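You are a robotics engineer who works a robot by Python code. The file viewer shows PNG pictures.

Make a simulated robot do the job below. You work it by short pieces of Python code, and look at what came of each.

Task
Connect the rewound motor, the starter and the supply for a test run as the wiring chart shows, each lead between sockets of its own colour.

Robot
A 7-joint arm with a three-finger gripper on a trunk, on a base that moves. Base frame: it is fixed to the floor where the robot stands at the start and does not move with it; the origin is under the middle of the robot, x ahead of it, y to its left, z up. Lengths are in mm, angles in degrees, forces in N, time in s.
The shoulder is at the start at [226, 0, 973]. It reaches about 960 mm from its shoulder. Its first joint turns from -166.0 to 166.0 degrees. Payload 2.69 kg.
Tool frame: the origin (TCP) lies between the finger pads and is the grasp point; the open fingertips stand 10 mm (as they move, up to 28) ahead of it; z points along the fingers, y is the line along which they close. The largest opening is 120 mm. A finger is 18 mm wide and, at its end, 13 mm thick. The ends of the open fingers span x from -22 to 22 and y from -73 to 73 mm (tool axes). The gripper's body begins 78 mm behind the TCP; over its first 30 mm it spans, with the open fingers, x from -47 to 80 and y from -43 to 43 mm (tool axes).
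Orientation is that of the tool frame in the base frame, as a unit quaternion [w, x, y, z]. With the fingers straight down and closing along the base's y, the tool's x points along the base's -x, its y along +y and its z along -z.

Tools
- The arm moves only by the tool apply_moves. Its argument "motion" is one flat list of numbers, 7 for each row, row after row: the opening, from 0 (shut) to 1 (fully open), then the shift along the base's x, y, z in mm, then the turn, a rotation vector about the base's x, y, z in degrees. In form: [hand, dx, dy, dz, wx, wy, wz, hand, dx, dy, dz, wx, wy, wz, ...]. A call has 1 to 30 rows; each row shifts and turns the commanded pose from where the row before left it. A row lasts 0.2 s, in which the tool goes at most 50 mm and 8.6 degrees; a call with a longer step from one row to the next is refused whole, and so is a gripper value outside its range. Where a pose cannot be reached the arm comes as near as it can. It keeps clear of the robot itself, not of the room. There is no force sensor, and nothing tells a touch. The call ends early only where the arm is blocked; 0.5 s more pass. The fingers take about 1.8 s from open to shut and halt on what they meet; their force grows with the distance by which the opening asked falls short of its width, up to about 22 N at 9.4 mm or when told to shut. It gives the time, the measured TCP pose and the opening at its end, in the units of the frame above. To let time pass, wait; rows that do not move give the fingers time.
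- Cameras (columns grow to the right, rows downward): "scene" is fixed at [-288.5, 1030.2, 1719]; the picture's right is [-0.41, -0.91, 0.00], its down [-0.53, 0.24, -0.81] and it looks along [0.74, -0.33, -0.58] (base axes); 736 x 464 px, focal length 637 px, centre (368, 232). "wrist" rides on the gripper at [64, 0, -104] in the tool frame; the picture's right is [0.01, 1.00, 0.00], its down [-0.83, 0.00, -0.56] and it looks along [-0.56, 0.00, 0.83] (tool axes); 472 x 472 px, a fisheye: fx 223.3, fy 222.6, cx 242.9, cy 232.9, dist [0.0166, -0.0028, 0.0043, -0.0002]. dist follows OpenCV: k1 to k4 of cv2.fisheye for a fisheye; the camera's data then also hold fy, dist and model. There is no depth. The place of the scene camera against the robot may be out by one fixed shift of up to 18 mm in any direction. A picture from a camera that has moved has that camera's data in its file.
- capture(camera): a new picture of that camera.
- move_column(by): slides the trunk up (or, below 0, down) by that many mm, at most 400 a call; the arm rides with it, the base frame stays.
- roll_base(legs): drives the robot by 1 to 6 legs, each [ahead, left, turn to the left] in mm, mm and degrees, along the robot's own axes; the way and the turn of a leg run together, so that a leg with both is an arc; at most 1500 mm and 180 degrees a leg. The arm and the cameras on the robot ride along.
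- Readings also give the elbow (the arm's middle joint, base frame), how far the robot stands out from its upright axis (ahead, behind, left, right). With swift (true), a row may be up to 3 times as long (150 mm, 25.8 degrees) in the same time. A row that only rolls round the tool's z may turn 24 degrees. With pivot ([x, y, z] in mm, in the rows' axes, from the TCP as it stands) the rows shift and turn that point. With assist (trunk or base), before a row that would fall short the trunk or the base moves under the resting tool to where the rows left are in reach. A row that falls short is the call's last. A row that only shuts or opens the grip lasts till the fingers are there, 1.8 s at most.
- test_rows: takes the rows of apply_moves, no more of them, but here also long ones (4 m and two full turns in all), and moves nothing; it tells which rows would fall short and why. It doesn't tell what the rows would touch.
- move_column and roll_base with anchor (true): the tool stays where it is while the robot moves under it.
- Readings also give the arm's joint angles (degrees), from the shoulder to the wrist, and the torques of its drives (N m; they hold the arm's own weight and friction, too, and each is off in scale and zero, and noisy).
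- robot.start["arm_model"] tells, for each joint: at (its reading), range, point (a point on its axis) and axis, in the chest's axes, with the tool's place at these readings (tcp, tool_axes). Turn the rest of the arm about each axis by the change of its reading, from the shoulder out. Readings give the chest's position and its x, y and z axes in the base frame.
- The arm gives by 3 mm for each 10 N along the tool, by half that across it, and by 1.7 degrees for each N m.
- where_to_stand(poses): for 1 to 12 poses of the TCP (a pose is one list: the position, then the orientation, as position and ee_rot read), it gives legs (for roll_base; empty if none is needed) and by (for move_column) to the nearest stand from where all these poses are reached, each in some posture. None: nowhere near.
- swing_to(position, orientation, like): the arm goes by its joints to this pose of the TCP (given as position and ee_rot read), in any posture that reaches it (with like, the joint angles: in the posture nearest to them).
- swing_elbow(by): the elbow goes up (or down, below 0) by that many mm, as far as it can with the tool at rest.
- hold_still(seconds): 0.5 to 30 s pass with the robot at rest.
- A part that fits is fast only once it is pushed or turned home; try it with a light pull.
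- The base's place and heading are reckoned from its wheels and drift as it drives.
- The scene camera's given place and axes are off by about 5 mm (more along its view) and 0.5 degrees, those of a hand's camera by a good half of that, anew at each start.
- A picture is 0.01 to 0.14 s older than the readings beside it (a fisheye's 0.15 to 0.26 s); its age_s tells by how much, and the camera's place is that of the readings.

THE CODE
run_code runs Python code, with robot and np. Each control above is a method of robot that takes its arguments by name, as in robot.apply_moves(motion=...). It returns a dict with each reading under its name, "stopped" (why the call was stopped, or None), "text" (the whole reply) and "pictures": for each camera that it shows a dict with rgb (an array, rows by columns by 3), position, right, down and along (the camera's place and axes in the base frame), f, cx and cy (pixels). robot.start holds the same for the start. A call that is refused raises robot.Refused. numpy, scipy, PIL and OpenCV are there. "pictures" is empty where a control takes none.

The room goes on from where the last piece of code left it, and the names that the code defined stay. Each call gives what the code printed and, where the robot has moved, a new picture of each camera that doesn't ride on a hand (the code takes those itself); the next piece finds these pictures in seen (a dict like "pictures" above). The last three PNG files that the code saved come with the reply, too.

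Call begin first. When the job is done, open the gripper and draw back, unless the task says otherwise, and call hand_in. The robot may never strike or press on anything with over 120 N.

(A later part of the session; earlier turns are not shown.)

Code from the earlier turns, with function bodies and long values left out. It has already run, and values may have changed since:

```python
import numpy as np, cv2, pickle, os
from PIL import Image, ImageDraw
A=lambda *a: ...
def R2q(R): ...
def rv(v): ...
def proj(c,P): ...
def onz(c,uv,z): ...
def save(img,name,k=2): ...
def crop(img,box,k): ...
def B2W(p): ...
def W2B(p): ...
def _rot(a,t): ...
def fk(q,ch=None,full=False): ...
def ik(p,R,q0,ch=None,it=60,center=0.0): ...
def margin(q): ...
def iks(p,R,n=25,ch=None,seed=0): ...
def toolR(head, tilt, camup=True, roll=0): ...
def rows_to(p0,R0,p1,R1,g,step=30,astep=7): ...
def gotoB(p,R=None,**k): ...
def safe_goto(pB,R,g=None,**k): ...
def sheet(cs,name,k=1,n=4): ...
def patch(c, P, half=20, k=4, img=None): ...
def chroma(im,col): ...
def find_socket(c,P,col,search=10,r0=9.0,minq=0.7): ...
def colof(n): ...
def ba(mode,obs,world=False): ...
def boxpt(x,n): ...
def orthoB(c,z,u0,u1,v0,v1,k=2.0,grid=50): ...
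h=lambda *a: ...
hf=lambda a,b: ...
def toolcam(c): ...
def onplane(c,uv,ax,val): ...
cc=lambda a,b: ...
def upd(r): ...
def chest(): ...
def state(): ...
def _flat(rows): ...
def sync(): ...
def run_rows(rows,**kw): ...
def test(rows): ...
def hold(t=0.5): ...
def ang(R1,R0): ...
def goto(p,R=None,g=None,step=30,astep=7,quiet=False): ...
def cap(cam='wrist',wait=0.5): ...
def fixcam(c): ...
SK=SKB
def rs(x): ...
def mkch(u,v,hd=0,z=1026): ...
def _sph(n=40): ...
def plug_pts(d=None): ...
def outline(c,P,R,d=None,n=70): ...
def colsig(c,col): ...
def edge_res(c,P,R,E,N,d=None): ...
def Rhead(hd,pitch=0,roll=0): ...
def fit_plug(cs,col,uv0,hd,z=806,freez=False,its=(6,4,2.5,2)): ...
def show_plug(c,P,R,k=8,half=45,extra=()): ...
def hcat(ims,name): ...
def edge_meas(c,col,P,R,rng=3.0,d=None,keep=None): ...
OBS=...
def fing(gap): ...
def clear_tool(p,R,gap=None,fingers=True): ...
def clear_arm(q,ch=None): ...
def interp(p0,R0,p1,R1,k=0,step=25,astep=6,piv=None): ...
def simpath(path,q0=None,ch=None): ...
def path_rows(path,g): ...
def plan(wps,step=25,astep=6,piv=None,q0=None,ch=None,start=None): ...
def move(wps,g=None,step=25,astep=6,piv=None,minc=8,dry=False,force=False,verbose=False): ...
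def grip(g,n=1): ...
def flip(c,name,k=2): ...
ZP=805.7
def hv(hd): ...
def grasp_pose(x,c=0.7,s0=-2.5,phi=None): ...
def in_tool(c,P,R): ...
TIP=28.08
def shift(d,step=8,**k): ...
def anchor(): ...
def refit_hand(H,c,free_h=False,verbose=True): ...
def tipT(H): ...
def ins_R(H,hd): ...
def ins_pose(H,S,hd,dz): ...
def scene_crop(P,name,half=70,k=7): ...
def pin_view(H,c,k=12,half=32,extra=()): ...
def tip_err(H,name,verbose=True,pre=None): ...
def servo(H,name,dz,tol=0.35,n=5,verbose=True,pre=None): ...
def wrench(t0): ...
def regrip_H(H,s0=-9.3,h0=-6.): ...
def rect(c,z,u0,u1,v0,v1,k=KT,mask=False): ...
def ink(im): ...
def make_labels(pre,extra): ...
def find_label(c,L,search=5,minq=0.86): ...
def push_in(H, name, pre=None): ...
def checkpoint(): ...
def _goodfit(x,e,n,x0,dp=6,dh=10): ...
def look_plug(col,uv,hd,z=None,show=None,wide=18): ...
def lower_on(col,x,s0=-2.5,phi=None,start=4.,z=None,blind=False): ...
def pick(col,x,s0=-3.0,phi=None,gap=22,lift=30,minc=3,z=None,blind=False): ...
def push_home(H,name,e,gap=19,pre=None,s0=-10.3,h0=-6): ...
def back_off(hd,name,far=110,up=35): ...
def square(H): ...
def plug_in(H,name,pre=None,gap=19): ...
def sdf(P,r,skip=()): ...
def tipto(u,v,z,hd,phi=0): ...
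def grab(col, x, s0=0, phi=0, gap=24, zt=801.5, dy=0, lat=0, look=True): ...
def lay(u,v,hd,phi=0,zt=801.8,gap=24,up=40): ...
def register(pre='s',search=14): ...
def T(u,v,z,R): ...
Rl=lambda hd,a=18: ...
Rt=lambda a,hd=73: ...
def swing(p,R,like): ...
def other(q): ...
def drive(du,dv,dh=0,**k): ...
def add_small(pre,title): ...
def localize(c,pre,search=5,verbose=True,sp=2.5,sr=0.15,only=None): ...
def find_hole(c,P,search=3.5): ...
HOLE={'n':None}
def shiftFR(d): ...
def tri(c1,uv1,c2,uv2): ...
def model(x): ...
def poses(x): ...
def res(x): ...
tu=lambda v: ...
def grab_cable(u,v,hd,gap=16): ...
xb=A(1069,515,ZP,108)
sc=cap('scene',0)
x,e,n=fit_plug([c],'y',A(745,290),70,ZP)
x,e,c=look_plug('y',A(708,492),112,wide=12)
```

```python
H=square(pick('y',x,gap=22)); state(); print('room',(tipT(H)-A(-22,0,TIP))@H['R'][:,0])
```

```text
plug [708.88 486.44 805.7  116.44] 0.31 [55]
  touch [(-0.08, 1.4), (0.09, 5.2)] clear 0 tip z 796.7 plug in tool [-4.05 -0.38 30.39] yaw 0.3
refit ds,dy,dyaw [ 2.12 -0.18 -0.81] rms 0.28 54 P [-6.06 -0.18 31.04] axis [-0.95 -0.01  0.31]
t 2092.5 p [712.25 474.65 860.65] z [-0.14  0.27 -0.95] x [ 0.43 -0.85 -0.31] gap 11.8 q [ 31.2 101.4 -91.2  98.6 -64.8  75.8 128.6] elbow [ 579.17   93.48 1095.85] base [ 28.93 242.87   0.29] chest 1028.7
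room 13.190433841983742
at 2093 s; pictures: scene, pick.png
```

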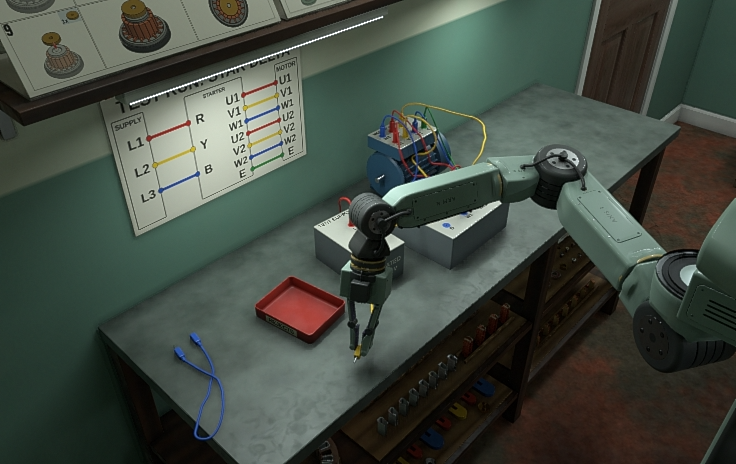

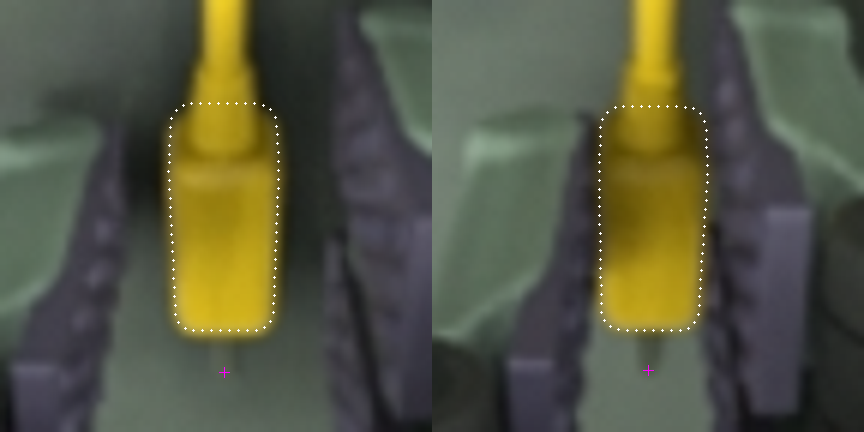

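```python
pi,Ri=ins_pose(H,SK['pL2'],-25,18)
move([T(740,440,910,toolR(-55,5)),T(800,390,1040,toolR(-35,50)),T(890,320,1130,toolR(-22,70)),T(950,280,1090,toolR(-22,71))],step=15,astep=5,verbose=True); im1=scene_crop(A(880,200,1000),None,100,4)
move([(pi+A(12,10,75),Ri),(pi+A(0,8,38),Ri)],step=10,verbose=True); c=cap(); im2=scene_crop(A(880,200,1000),None,100,4)
hcat([im1,im2],'s.png'); Image.fromarray(c['rgb']).resize((944,944),Image.BICUBIC).save('w.png'); state()
```

```text
plan {'err': np.float64(0.0), 'margin': 14, 'arm': (169, 'wires'), 'tool': (43, 'bench'), 'q': array([ 25.48, 109.51, -86.29,  94.9 , -74.31,  94.75, 125.44]), 'k': 0}
  plan {'err': np.float64(0.0), 'margin': 4, 'arm': (201, 'lamp'), 'tool': (103, 'tray'), 'q': array([  23.46,  119.96,  -84.78,  104.51, -105.76,  108.4 ,  110.27]), 'k': 0}
  plan {'err': np.float64(0.0), 'margin': 4, 'arm': (227, 'shelf'), 'tool': (130, 'shelf'), 'q': array([  37.37,  115.08,  -77.88,  108.02, -132.64,   96.93,   89.49]), 'k': 0}
  plan {'err': np.float64(0.0), 'margin': 10, 'arm': (202, 'lamp'), 'tool': (98, 'arcL1'), 'q': array([  38.95,  109.9 ,  -83.48,  102.77, -140.1 ,   88.23,   87.65]), 'k': 0}
  test: every row is in reach
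  plan {'err': np.float64(0.0), 'margin': 14, 'arm': (196, 'wires'), 'tool': (35, 'arcL1'), 'q': array([  39.2 ,  108.94,  -92.5 ,  110.91, -144.54,   92.21,  100.08]), 'k': 0}
  plan {'err': np.float64(0.0), 'margin': 15, 'arm': (178, 'supply'), 'tool': (20, 'arcL1'), 'q': array([  39.35,  108.16,  -96.92,  114.21, -146.76,   92.71,  105.06]), 'k': 0}
  test: every row is in reach
t 2103.9 p [886.02 282.13 989.15] z [ 0.86 -0.4  -0.31] x [ 0.28 -0.13  0.95] gap 11.8 q [  40.3  103.1  -93.3  114.3 -150.3   95.2  100.2] elbow [ 546.47   43.37 1106.65] base [ 28.93 242.87   0.29] chest 1028.5
at 2104 s; pictures: scene, s.png, w.png
```

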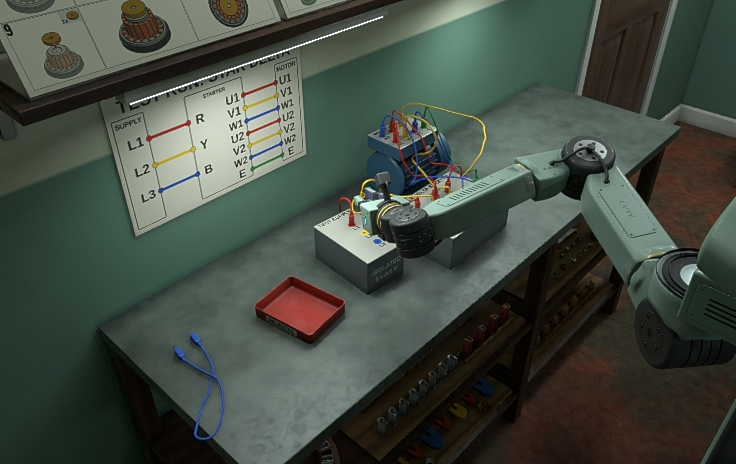

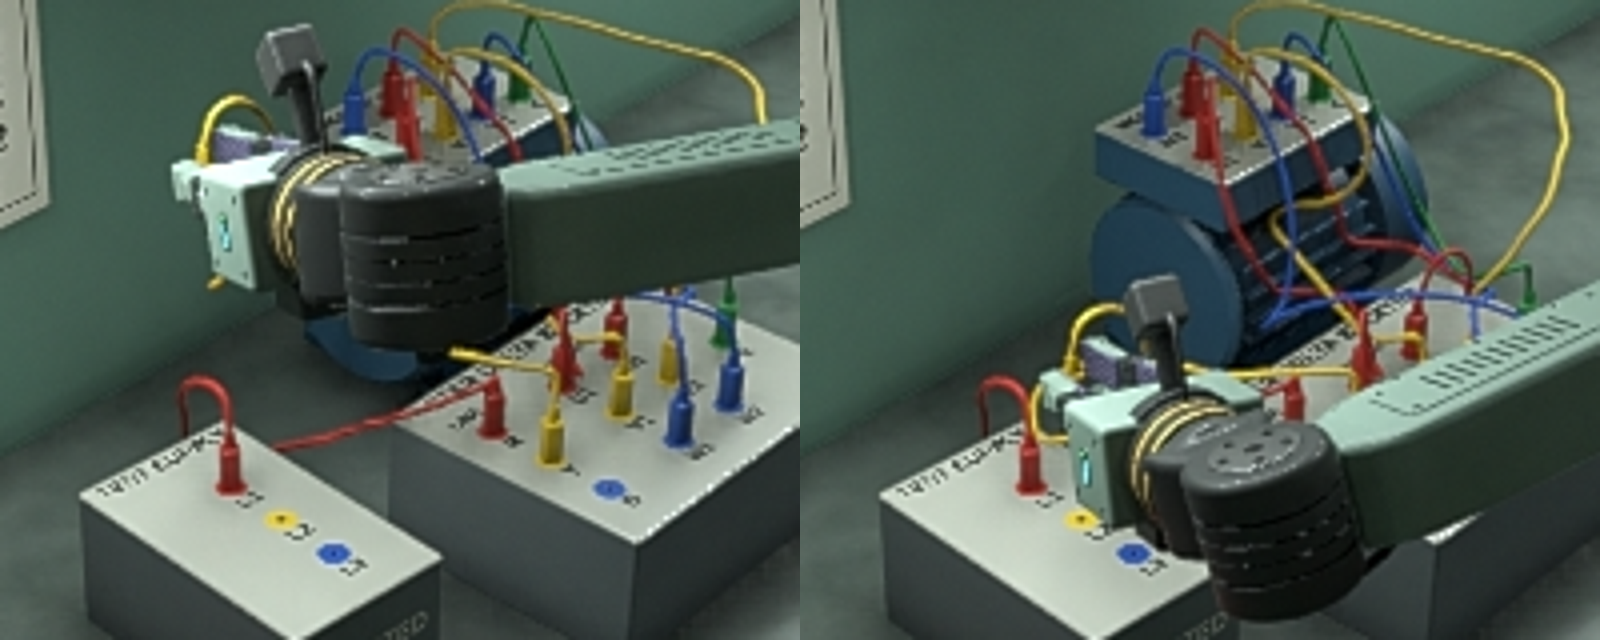

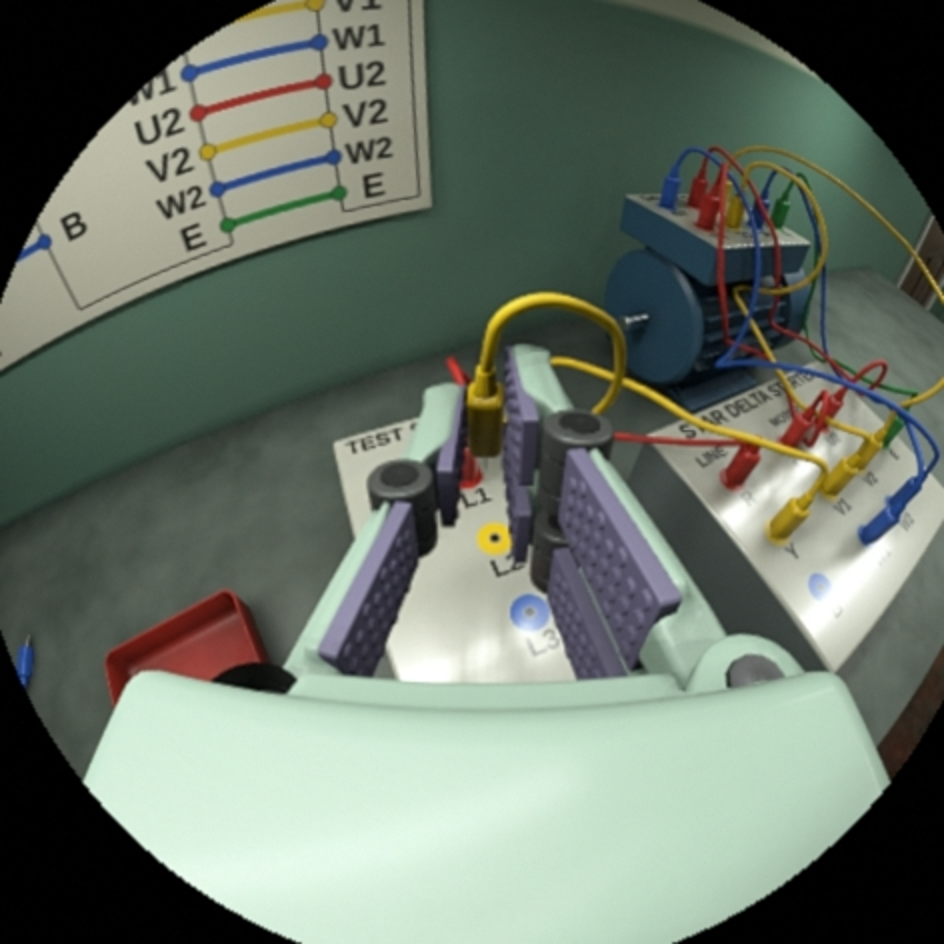

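```python
OBS.pop('arcL1')
move([(pi+A(-3,2,15),Ri),(pi,Ri)],step=8,verbose=True); HOLE['n']='pL2'; e,cl=tip_err(H,'pL2',pre='sp')
hcat([crop(cl['rgb'],(130,90,380,340),3.2),pin_view(H,cl,9,44,[SK['pL2']])],'w.png'); state()
```

```text
plan {'err': np.float64(0.0), 'margin': 15, 'arm': (162, 'supply'), 'tool': (46, 'plug_pL1'), 'q': array([  39.81,  106.52,  -99.21,  115.35, -149.23,   92.72,  106.82]), 'k': 0}
  plan {'err': np.float64(0.0), 'margin': 14, 'arm': (149, 'supply'), 'tool': (34, 'supply2'), 'q': array([  39.24,  106.55, -101.75,  114.91, -150.05,   91.68,  108.77]), 'k': 0}
  test: every row is in reach
  loc pL2 sb sv1 sr sy t0 t3 pl2 tp0 tp1 tp2 opl3 pl3a qp0 qp1 qp2 qp3 qp4 qp5 qp6 qp8 d [ 0.57  0.45  0.33 -0.02  0.15 -0.18] sd [0.14 0.11 0.2 ] chi 0.41
  tip-socket [-0.42 -1.81 19.24] tau [-0.24 20.79  8.58 -2.88 -2.09  0.39 -0.03]
t 2105.8 p [885.13 273.47 949.95] z [ 0.86 -0.4  -0.31] x [ 0.28 -0.13  0.95] gap 11.8 q [  40.2  103.2  -99.8  115.1 -152.5   93.1  105.9] elbow [ 549.29   45.17 1104.05] base [ 28.93 242.87   0.29] chest 1031.5
at 2106 s; pictures: scene, w.png
```

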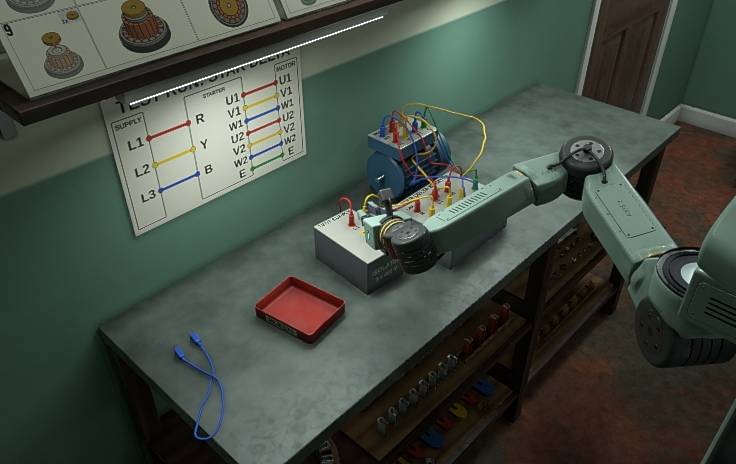

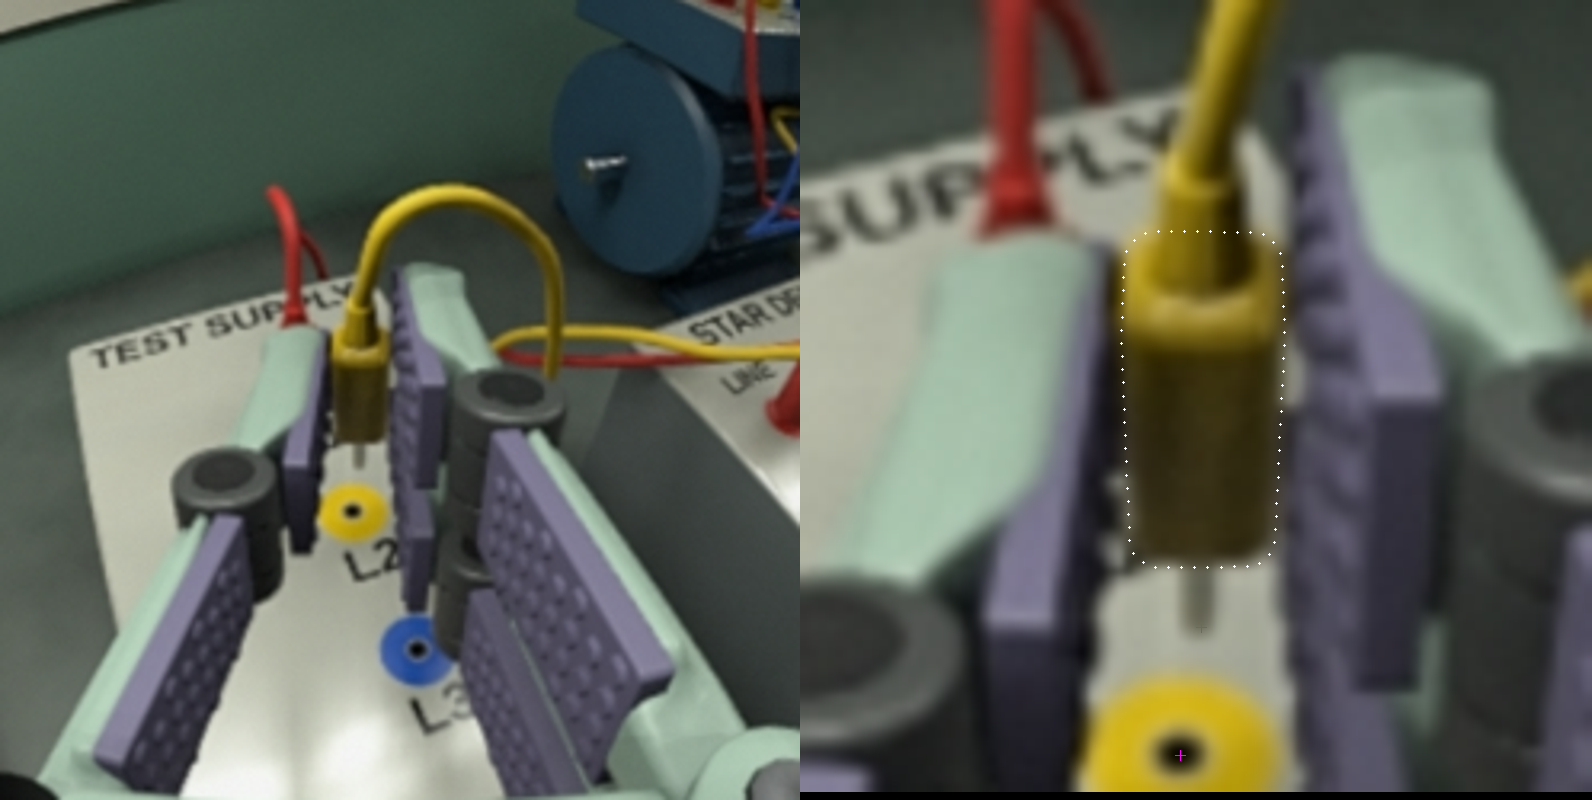

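```python
H['P']=H['P']-0.6*H['R'][:,0]-A(0,0.2,0)
plug_in(H,'pL2','sp'); HOLE['n']=None; state()
```

```text
over pL2 [-0.01  0.    3.69] marks 19 sd [0.17 0.13 0.19]
  in: room 12.6 last [-18.05  -0.     0.09 -12.64   9.28  14.  ] entry [-2.05 -0.23 -0.07 -1.28  0.9  17.  ]
  home: gap 11.9 from -12.7 travel,F [[-0.0, 3.7], [-0.0, 7.9], [-0.2, 11.4], [-0.2, 14.0], [-0.3, 17.5]] => depth 13.0 finger over panel 4.1 pull 0.2 moved 0.03
t 2134.9 p [892.49 272.16 922.55] z [ 0.86 -0.41 -0.31] x [ 0.28 -0.13  0.95] gap 19.3 q [  38.6  103.6 -104.4  113.5 -153.5   91.3  109.5] elbow [ 551.73   53.42 1100.75] base [ 28.93 242.87   0.29] chest 1030.0
at 2135 s; pictures: scene, home.png
```

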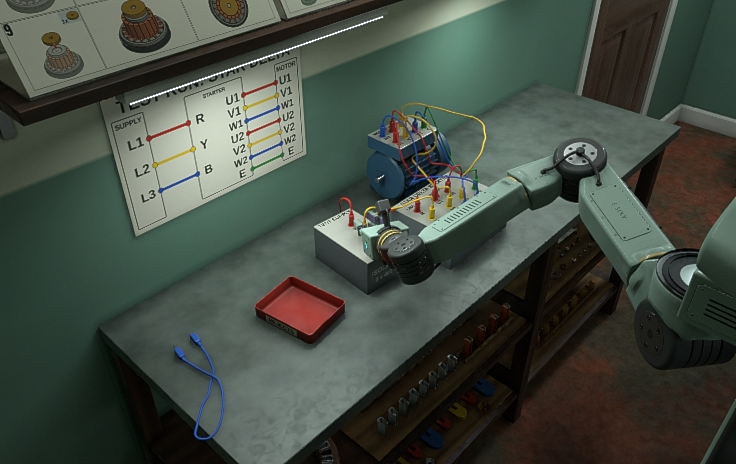

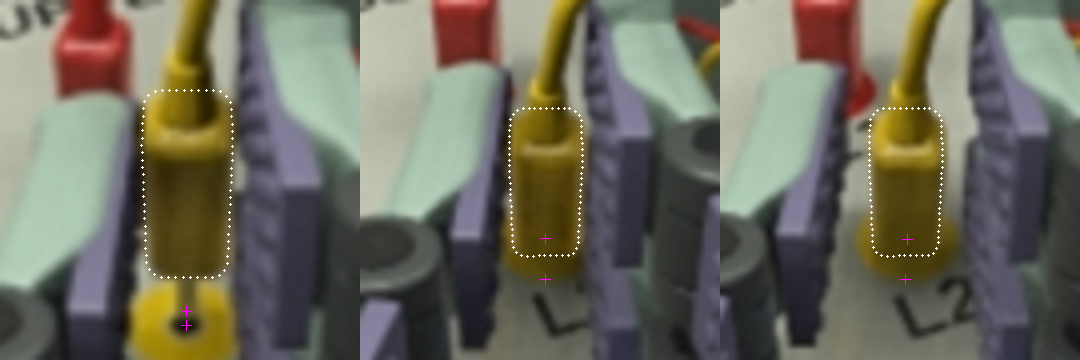

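```python
back_off(-25,'pL2',75,40)
OBS['arcL']=((840,105,888),(1060,285,985))
move([T(800,400,1000,toolR(0,40)),T(840,540,960,toolR(30,10))],step=20,verbose=True)
drive(170,85,anchor=True)
xb=A(977,710,ZP,-5)
move([T(900,640,910,toolR(110,0)),grasp_pose(xb,60)],g=21/120,step=20,verbose=True)
c=cap(); Image.fromarray(c['rgb']).resize((944,944),Image.BICUBIC).save('w.png'); state()
x,e,c=look_plug('b',xb[:2],xb[3],wide=14)
```

```text
plan {'err': np.float64(0.0), 'margin': 15, 'arm': (207, 'arcL'), 'tool': (5, 'arcL'), 'q': array([  39.02,  106.42,  -72.68,  115.6 , -106.96,   90.19,   78.08]), 'k': 0}
  plan {'err': np.float64(0.0), 'margin': 18, 'arm': (110, 'lamp'), 'tool': (100, 'lamp'), 'q': array([  8.18, 104.62, -80.45,  66.63, -85.2 ,  95.72,  30.33]), 'k': 0}
  test: every row is in reach
Traceback (most recent call last):
  File "code202", line 3, in <module>
    move([T(800,400,1000,toolR(0,40)),T(840,540,960,toolR(30,10))],step=20,verbose=True)
    ~~~~^^^^^^^^^^^^^^^^^^^^^^^^^^^^^^^^^^^^^^^^^^^^^^^^^^^^^^^^^^^^^^^^^^^^^^^^^^^^^^^^
RuntimeError: move not made
at 2137 s; pictures: scene
```

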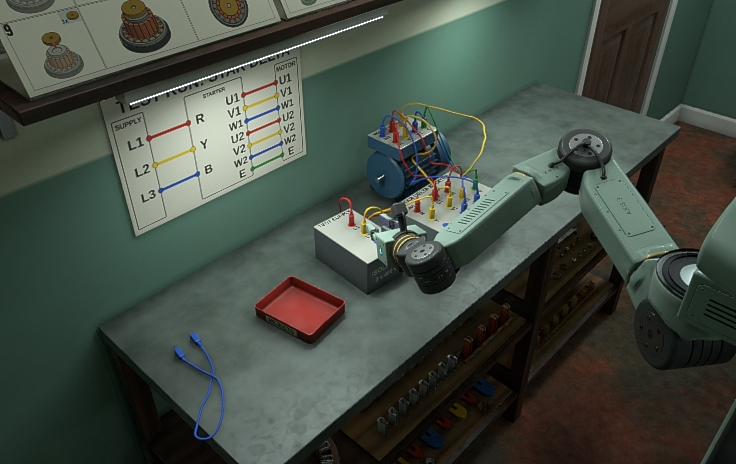

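```python
move([T(800,400,1000,toolR(0,40)),T(840,540,960,toolR(30,10))],step=20,minc=3)
drive(170,85,anchor=True)
xb=A(977,710,ZP,-5)
move([T(900,640,910,toolR(110,0)),grasp_pose(xb,60)],g=21/120,step=20,verbose=True)
c=cap(); Image.fromarray(c['rgb']).resize((944,944),Image.BICUBIC).save('w.png'); state()
x,e,c=look_plug('b',xb[:2],xb[3],wide=14)
```

```text
plan {'err': np.float64(0.0), 'margin': 18, 'arm': (86, 'arcL'), 'tool': (77, 'lamp'), 'q': array([ 10.09, 104.73, -84.27,  83.67, -75.88,  97.11, -34.67]), 'k': 0}
  plan {'err': np.float64(0.0), 'margin': 19, 'arm': (86, 'arcL'), 'tool': (63, 'bench'), 'q': array([ -1.42, 102.31, -91.75,  75.59, -95.47,  88.87, -97.94]), 'k': 0}
  test: every row is in reach
t 2151.8 p [964.64 711.69 896.75] z [ 0.31 -0.03 -0.95] x [-0.95  0.08 -0.31] gap 20.8 q [ -1.6 101.9 -90.9  75.6 -96.2  89.7 -97.8] elbow [ 778.88  374.42 1100.65] base [200.02 326.48   0.19] chest 1028.0
  plug [972.52 709.13 805.7   -8.1 ] 0.49 [56]
at 2152 s; pictures: scene, w.png, pick.png
```

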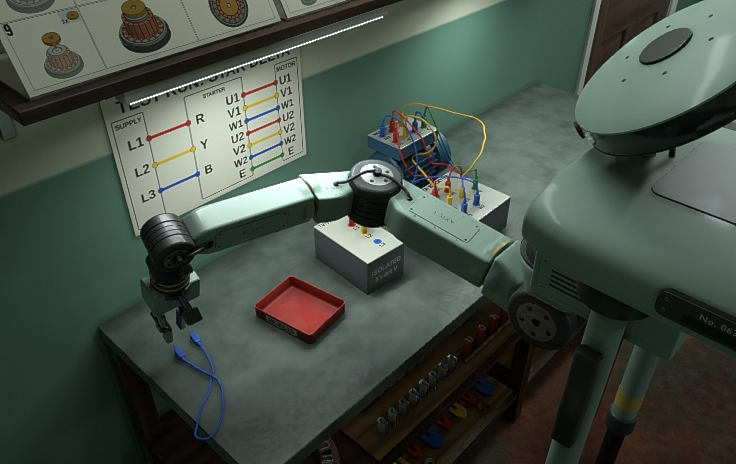

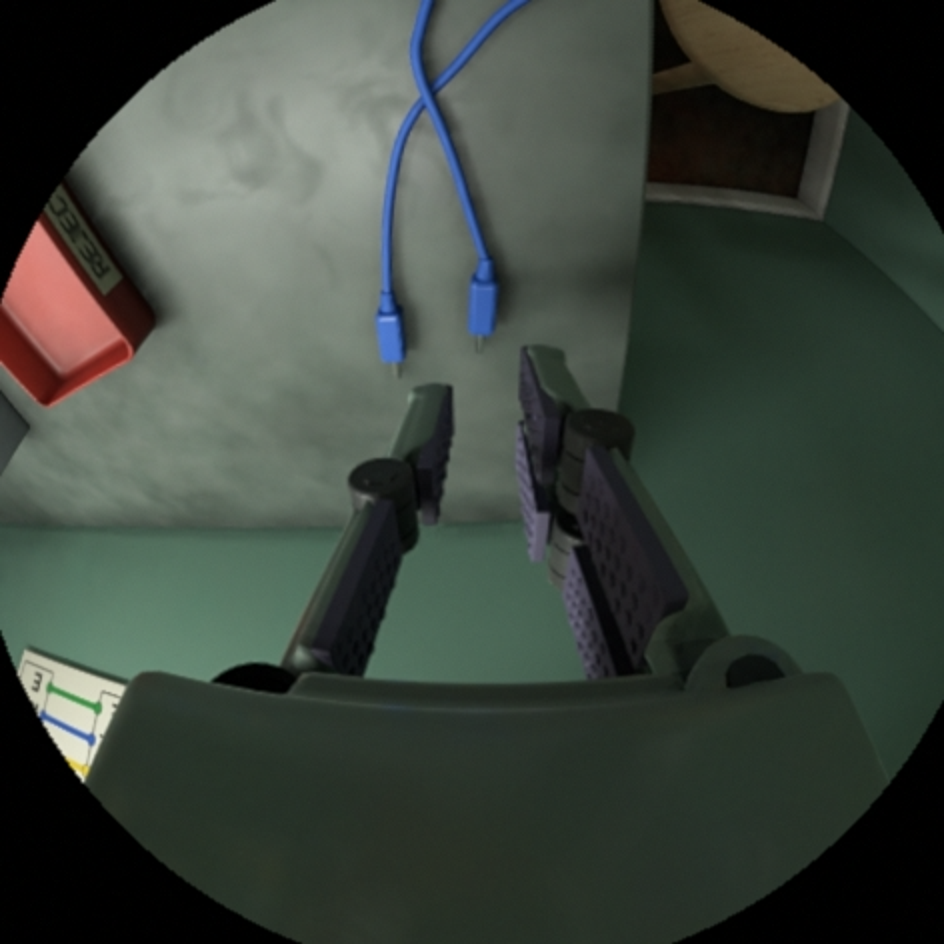

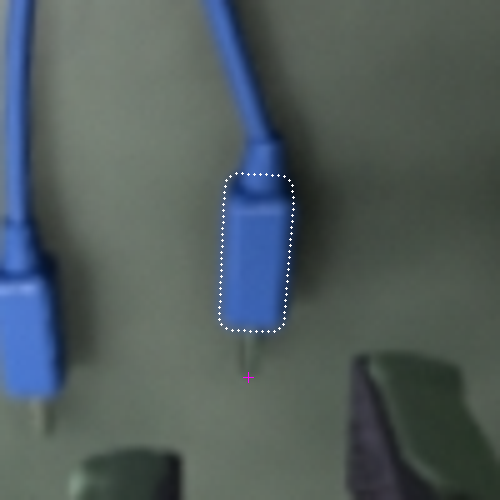

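```python
H=square(pick('b',x,gap=21)); print('room',(tipT(H)-A(-22,0,TIP))@H['R'][:,0])
move([T(935,690,930,toolR(0,25,False)),T(860,650,1060,toolR(15,50,False)),T(820,635,1160,toolR(22,70,False))],step=15,astep=5,verbose=True); state()
```

```text
plug [972.3  708.2  805.7   -8.83] 0.41 [55]
  touch [(2.0, 1.2), (0.15, 6.3)] clear 0 tip z 797.3 plug in tool [-5.38 -0.21 30.99] yaw 0.9
refit ds,dy,dyaw [-0.51 -0.23 -1.53] rms 0.85 39 P [-4.89 -0.23 30.83] axis [-0.95 -0.03  0.31]
room 12.056417897223557
  plan {'err': np.float64(0.0), 'margin': 17, 'arm': (84, 'arcL'), 'tool': (40, 'bench'), 'q': array([  5.47, 107.14, -85.52,  91.57, -97.71,  92.38, -93.9 ]), 'k': 0}
  plan {'err': np.float64(0.0), 'margin': 11, 'arm': (108, 'arcL'), 'tool': (123, 'lamp'), 'q': array([  20.01,  112.58,  -67.44,  122.02, -109.22,   96.04,  -92.18]), 'k': 0}
  plan {'err': np.float64(0.0), 'margin': 9, 'arm': (151, 'arcL'), 'tool': (172, 'lamp'), 'q': array([  26.94,  114.52,  -54.9 ,  133.64, -118.78,   96.2 ,  -93.39]), 'k': 0}
  test: every row is in reach
t 2168.5 p [ 795.45  626.18 1171.25] z [ 0.87  0.35 -0.34] x [-0.32 -0.13 -0.94] gap 11.7 q [  26.4  114.2  -54.9  133.3 -119.    96.7  -93.9] elbow [ 726.5   214.47 1193.75] base [200.02 326.48   0.19] chest 1028.3
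at 2168 s; pictures: scene, pick.png
```

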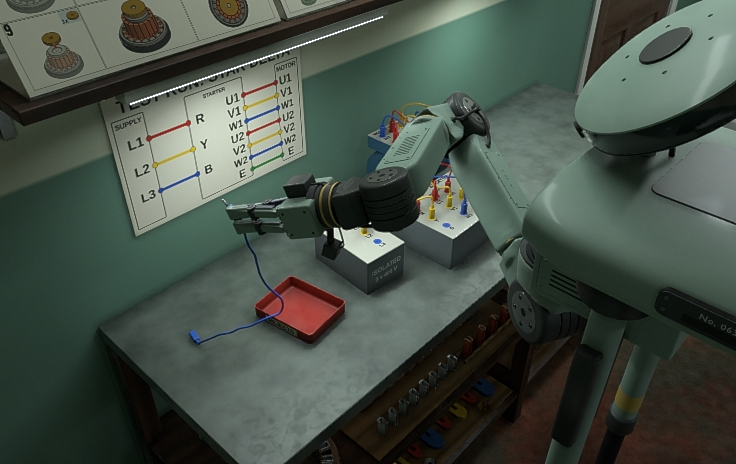

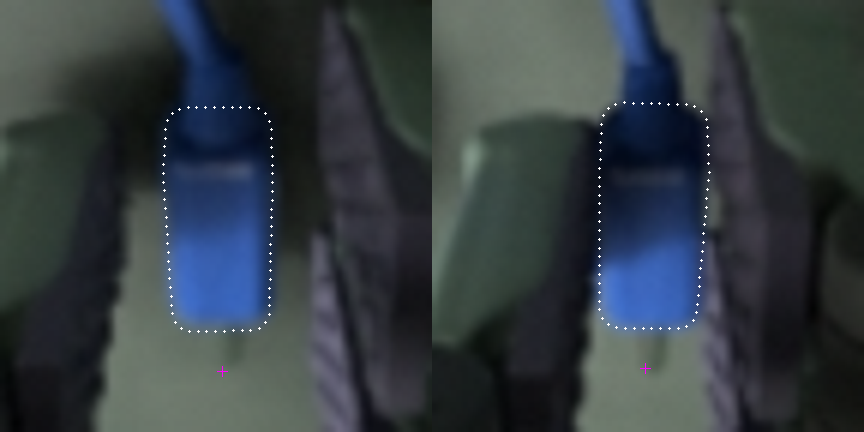

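```python
move([T(805,630,1280,toolR(24,82,False)),T(790,625,1385,toolR(25,85,False))],step=10,astep=5); hold(1)
move([T(750,620,1395,toolR(28,85,False))],step=10,astep=5)
drive(-70,-60,anchor=True); drive(-115,-22,anchor=True); state()
R1=toolR(28,85,False)@rv([0,0,90]); R2=toolR(28,80,True)
move([T(745,610,1385,R1),T(745,590,1330,R2)],step=12,astep=7,verbose=True); hold(1.5); state()
c=cap(); Image.fromarray(c['rgb']).resize((944,944),Image.BICUBIC).save('w.png'); pin_view(H,c,9,44).save('pin.png')
```

```text
t 2185.1 p [ 724.88  608.46 1398.45] z [ 0.88  0.46 -0.08] x [-0.07 -0.04 -1.  ] gap 11.7 q [  15.7  119.9  -52.6   94.7 -128.6   76.6 -121.4] elbow [ 540.93  191.27 1224.25] base [ 16.39 250.44   0.19] chest 1029.3
  plan {'err': np.float64(0.0), 'margin': 6, 'arm': (254, 'wires'), 'tool': (150, 'shelf'), 'q': array([  10.51,  110.88,  -45.79,   98.24, -136.14,   84.7 ,  -37.34]), 'k': 0}
  plan {'err': np.float64(0.0), 'margin': 13, 'arm': (229, 'wires'), 'tool': (151, 'shelf'), 'q': array([  15.57,  107.95,  -46.73,  104.94, -131.67,   86.47,   55.19]), 'k': 0}
  test: every row is in reach
t 2192.8 p [ 721.01  575.8  1337.15] z [ 0.87  0.46 -0.17] x [0.15 0.08 0.99] gap 12.5 q [   7.1  100.2  -39.9  104.9 -140.7   94.3   46.7] elbow [ 593.89  228.17 1118.35] base [ 16.39 250.44   0.19] chest 1028.9
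at 2193 s; pictures: scene, w.png, pin.png
```

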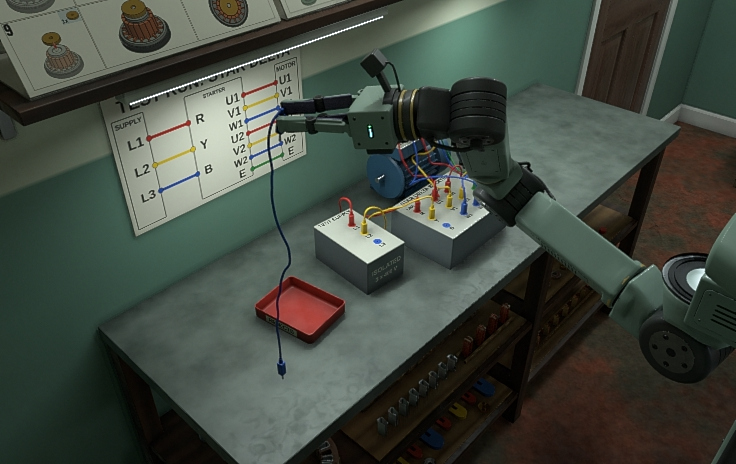

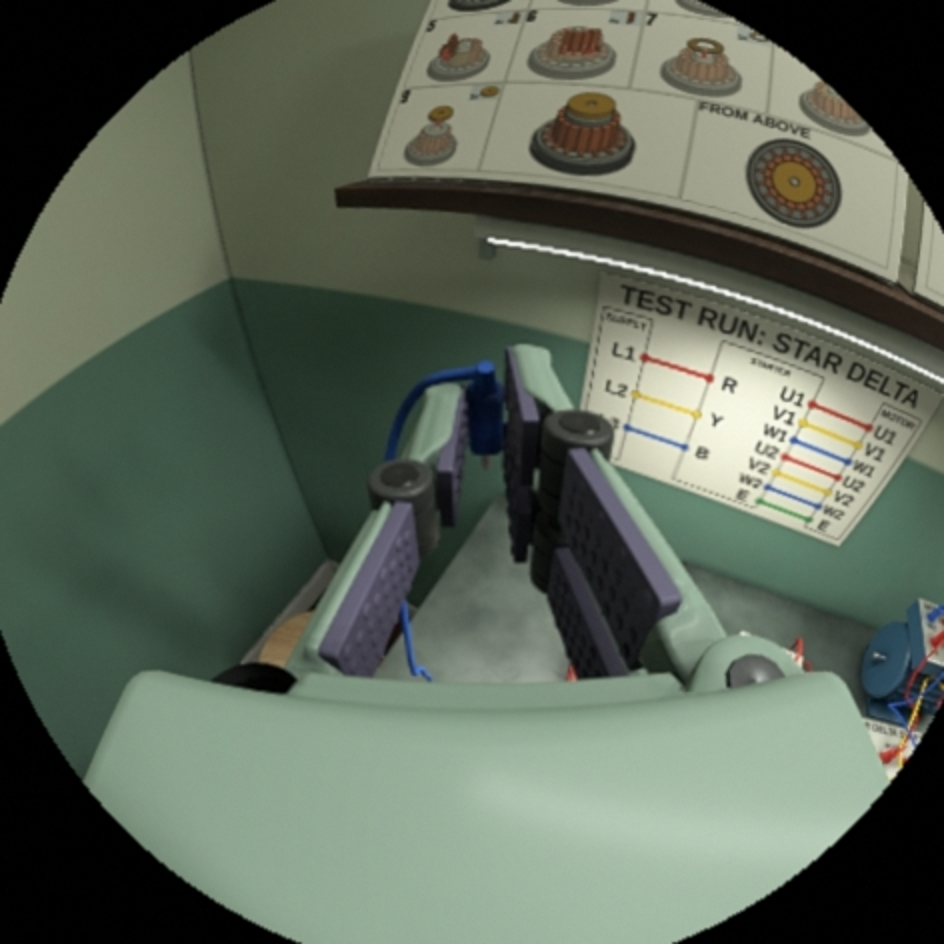

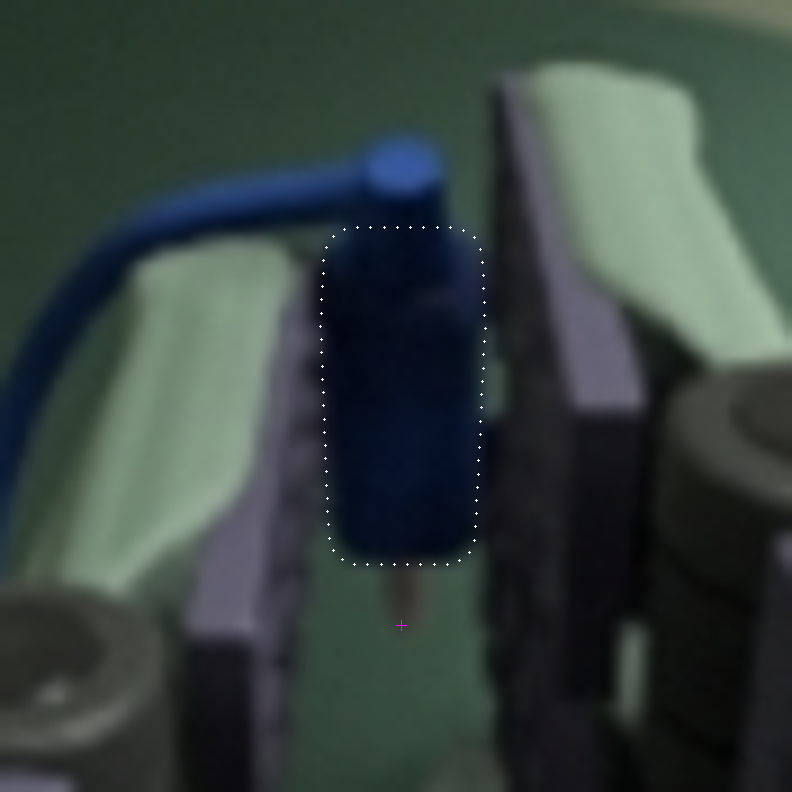

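```python
sc=cap('scene',0)
zs=np.arange(810,920,2.); Pp=A([onz(sc,A(282,379),z) for z in zs]); k=np.argmin(np.hypot(Pp[:,0]-738,Pp[:,1]-612)); print(Pp[k])
zt=1330-(Pp[k][2]-800); L=zt-800; print('touch',zt)
move([T(740,585,zt+20,toolR(25,78)),T(740,585,zt+2,toolR(25,78))],step=10,astep=4); hold(1)
wp=[T(740+a*0.2,585-(L+2)*np.sin(np.radians(a)),800+(L+2)*np.cos(np.radians(a))-8*np.sin(np.radians(3*a)),toolR(25-a*0.95,78-a*0.12)) for a in (6,12,20,28,36,44,52)]
move(wp,step=10,astep=4); hold(1); state(); scene_crop(A(760,380,900),'s.png',130,4)
```

```text
[751.28 630.79 846.  ]
touch 1284.0
t 2207.8 p [ 724.91  210.36 1106.75] z [ 0.87 -0.39 -0.31] x [ 0.28 -0.13  0.95] gap 12.5 q [  63.7  107.7  -65.8  138.3 -132.2  103.3   92.5] elbow [ 422.78  -43.25 1150.45] base [ 16.39 250.44   0.19] chest 1028.9
at 2208 s; pictures: scene, s.png
```

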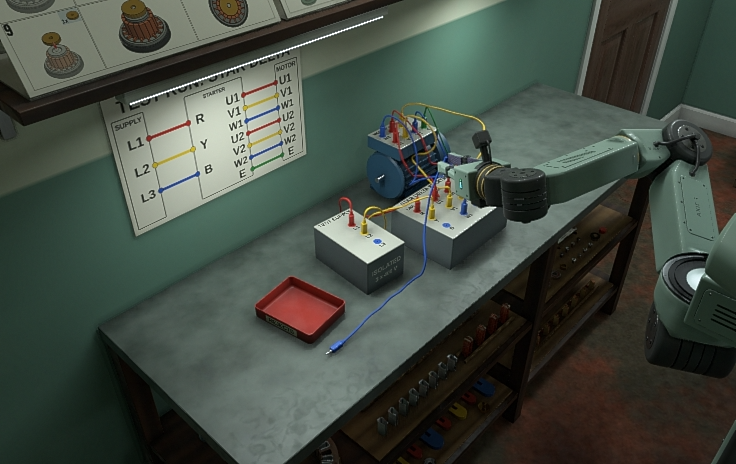

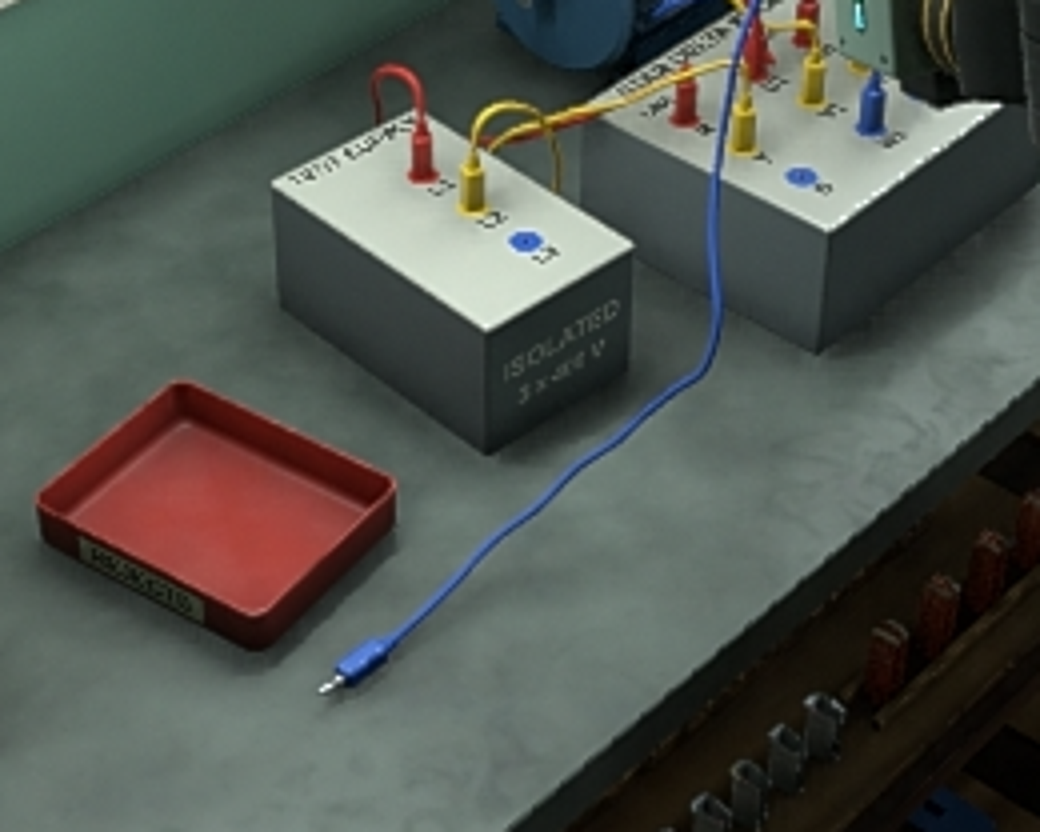

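```python
OBS.pop('arcL')
pi,Ri=ins_pose(H,SK['sB'],-35,18)
move([T(765,150,1030,toolR(-32,72)),(pi+A(-14,18,40),Ri)],step=10,astep=4,verbose=True)
try: cl=register('sp',search=18)
except Exception as ex: print(ex)
c=cap(); Image.fromarray(c['rgb']).resize((944,944),Image.BICUBIC).save('w.png'); state()
print(plan([(pi,Ri),(pi-A(0,0,33),Ri)])[1])
```

```text
plan {'err': np.float64(0.0), 'margin': 8, 'arm': (273, 'wires'), 'tool': (83, 'wires'), 'q': array([  66.33,  110.61,  -80.99,  138.23, -139.27,   99.97,  103.49]), 'k': 0}
  plan {'err': np.float64(0.0), 'margin': 9, 'arm': (223, 'bench'), 'tool': (51, 'wires'), 'q': array([  63.07,  109.34,  -91.49,  135.33, -145.35,   99.44,  108.94]), 'k': 0}
  test: every row is in reach
  loc pL3 pl2 pl3 tp4 d [ 3.73  3.37  0.27  0.01 -0.03  0.4 ] sd [0.71 0.71 0.9 ] chi 0.24
t 2212.2 p [763.85 151.33 989.35] z [ 0.79 -0.54 -0.31] x [ 0.25 -0.18  0.95] gap 12.5 q [  63.7  104.9  -90.1  135.6 -148.7  101.3  105.3] elbow [ 432.95  -48.84 1122.95] base [ 19.42 248.61   0.59] chest 1032.3
[{'err': np.float64(0.0), 'margin': 11, 'arm': (180, 'bench'), 'tool': (32, 'plug_sY'), 'q': array([  64.03,  105.73,  -98.46,  133.98, -152.77,   96.8 ,  110.31]), 'k': 0}, {'err': np.float64(0.0), 'margin': 8, 'arm': (149, 'bench'), 'tool': (0, 'starter'), 'q': array([  62.06,  105.25, -104.53,  133.55, -156.18,   96.49,  114.55]), 'k': 0}]
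at 2212 s; pictures: scene, w.png
```

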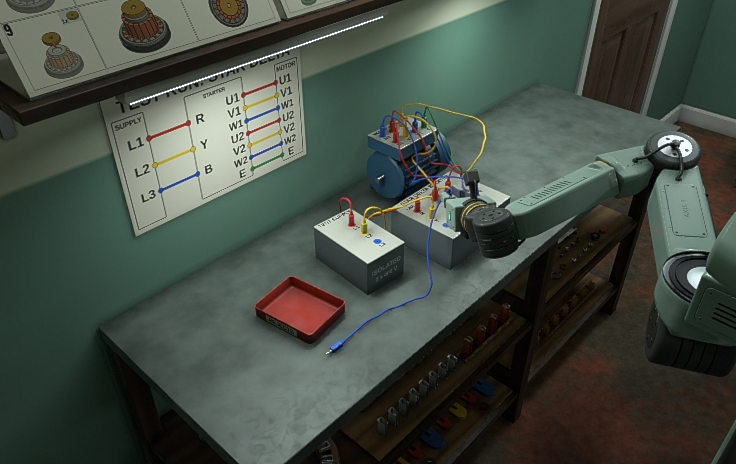

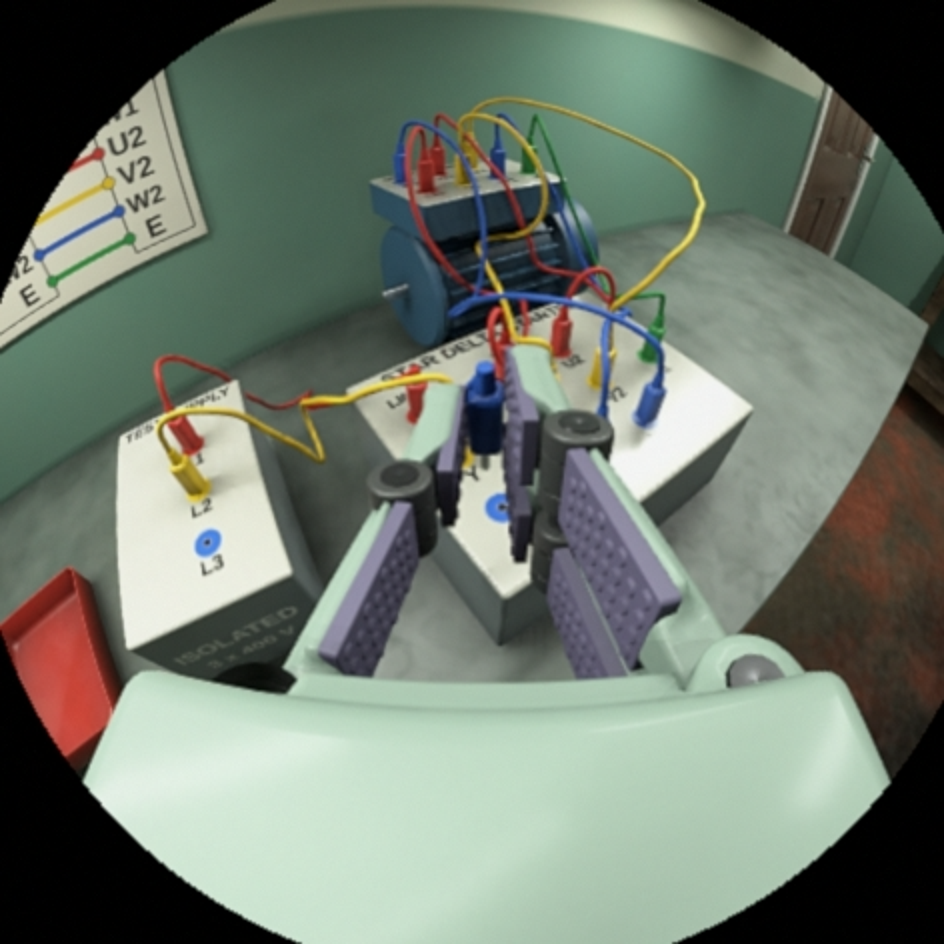

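```python
move([(pi+A(-4,4,15),Ri),(pi,Ri)],step=8); HOLE['n']='sB'; e,cl=tip_err(H,'sB',pre='sp')
hcat([crop(cl['rgb'],(100,90,350,340),3.2),pin_view(H,cl,9,44,[SK['sB']])],'w.png'); scene_crop(A(790,160,890),'s.png',50,9); state()
```

```text
loc pL3 su2 sr t2 osb sv2b pl2 pl3 tp4 pl1b qp8 qp9 d [-1.66  0.33  0.58 -0.05 -0.04 -0.23] sd [0.18 0.26 0.24] chi 0.43
  tip-socket [-1.59 -0.24 20.1 ] tau [-0.35 17.36  7.7  -2.87 -2.03  0.51 -0.06]
t 2214.6 p [776.52 131.2  949.75] z [ 0.77 -0.55 -0.32] x [ 0.26 -0.18  0.95] gap 12.5 q [  63.6  106.9  -97.8  133.4 -150.9   96.6  110.2] elbow [ 432.99  -44.86 1124.85] base [ 19.42 248.61   0.59] chest 1027.6
at 2215 s; pictures: scene, w.png, s.png
```

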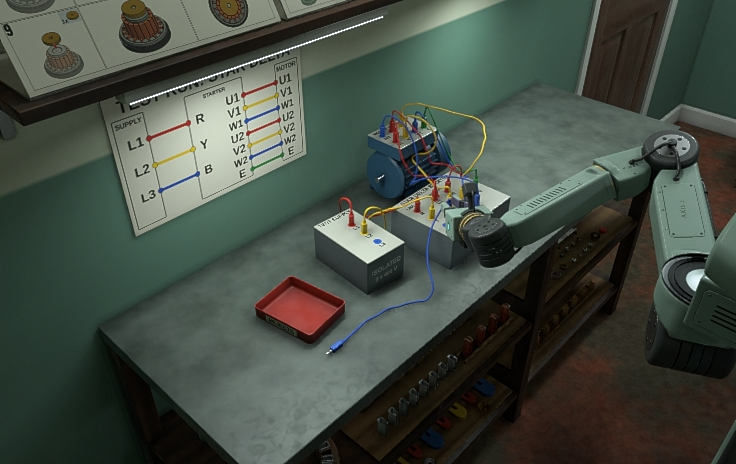

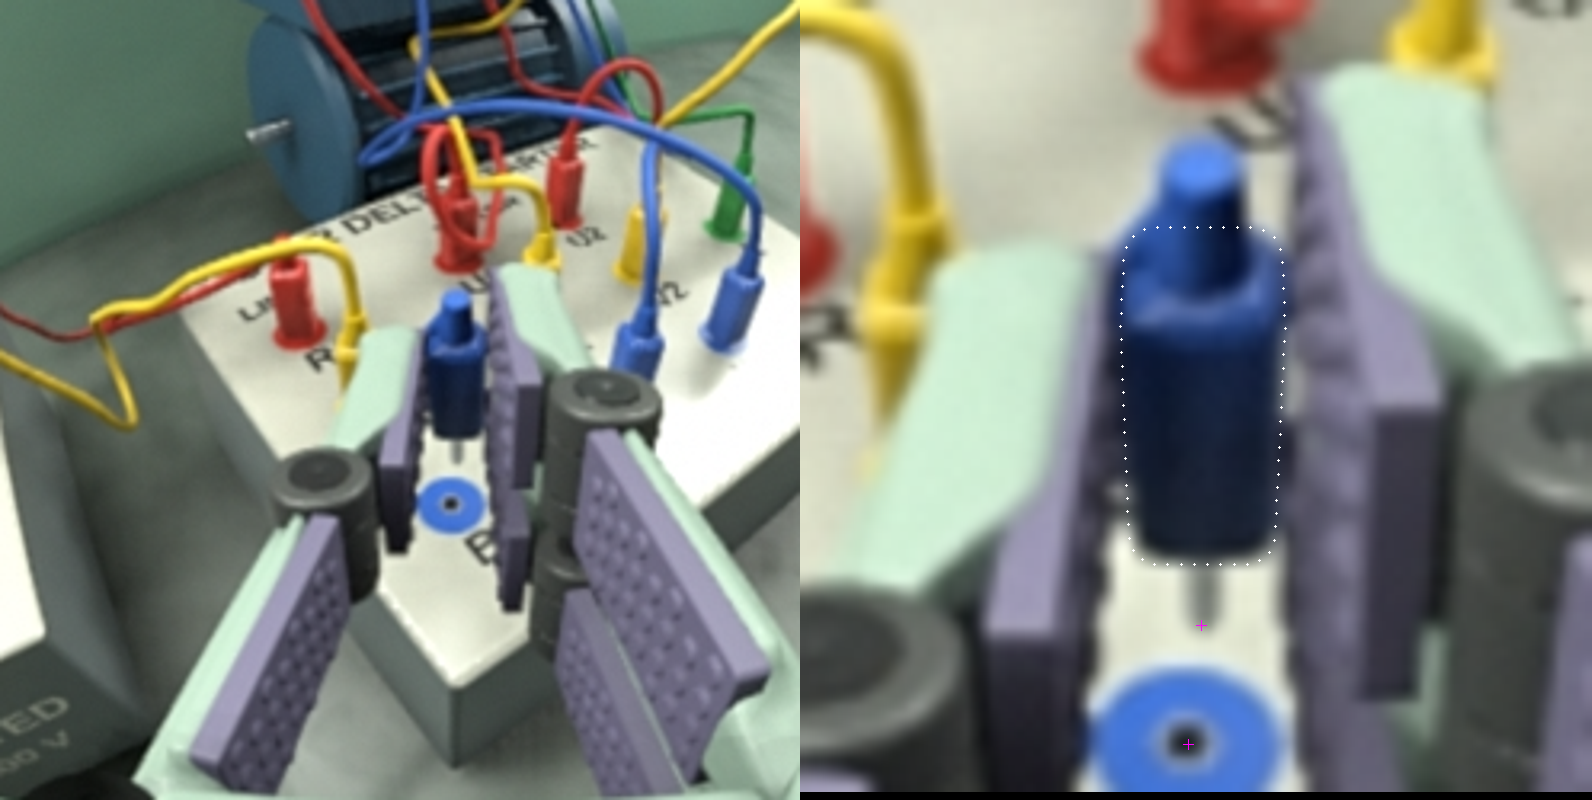

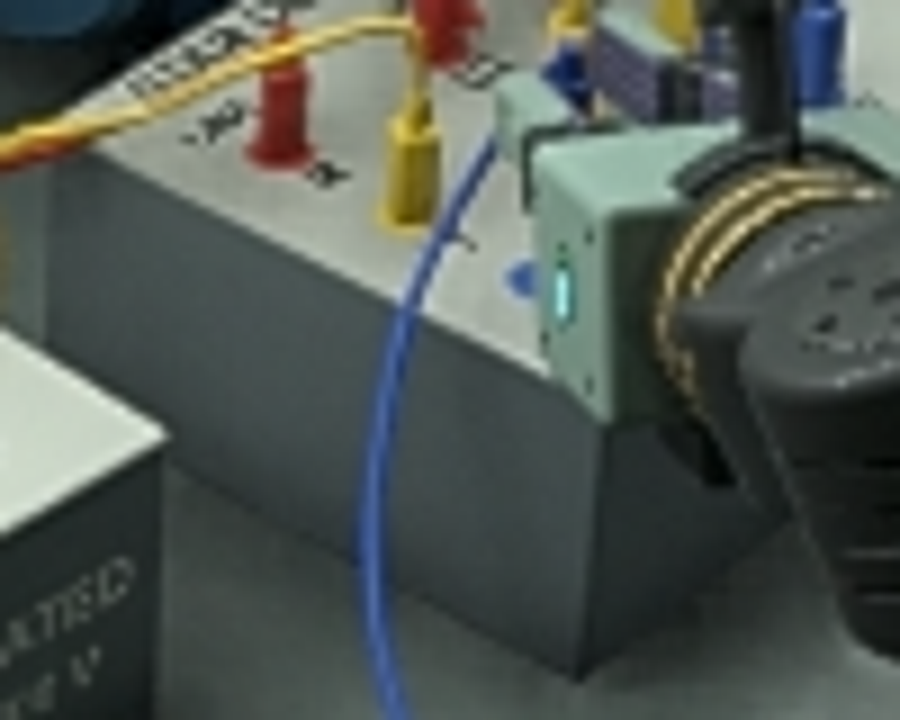

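```python
H['P']=H['P']+A(0,0.25,0)-0.3*H['R'][:,0]
plug_in(H,'sB','sp'); HOLE['n']=None; state()
```

```text
over sB [0.29 0.1  3.68] marks 10 sd [0.13 0.21 0.21]
  in: room 11.8 last [-16.08  -0.19   0.05 -11.79   9.2   10.  ] entry [-2.08 -0.13  0.22 -1.79  0.87 10.  ]
  home: gap 11.9 from -11.8 travel,F [[-0.0, 2.7], [0.0, 7.3], [-1.2, 10.0], [-1.3, 13.2], [-1.3, 17.4]] => depth 13.1 finger over panel 3.3 pull -6.8 moved 0.12
t 2244.9 p [783.94 127.82 920.55] z [ 0.78 -0.55 -0.32] x [ 0.26 -0.18  0.95] gap 19.4 q [  62.4  104.7 -102.2  132.  -154.9   95.9  111.8] elbow [ 440.73  -48.86 1109.85] base [ 19.42 248.61   0.59] chest 1028.1
at 2245 s; pictures: scene, home.png
```

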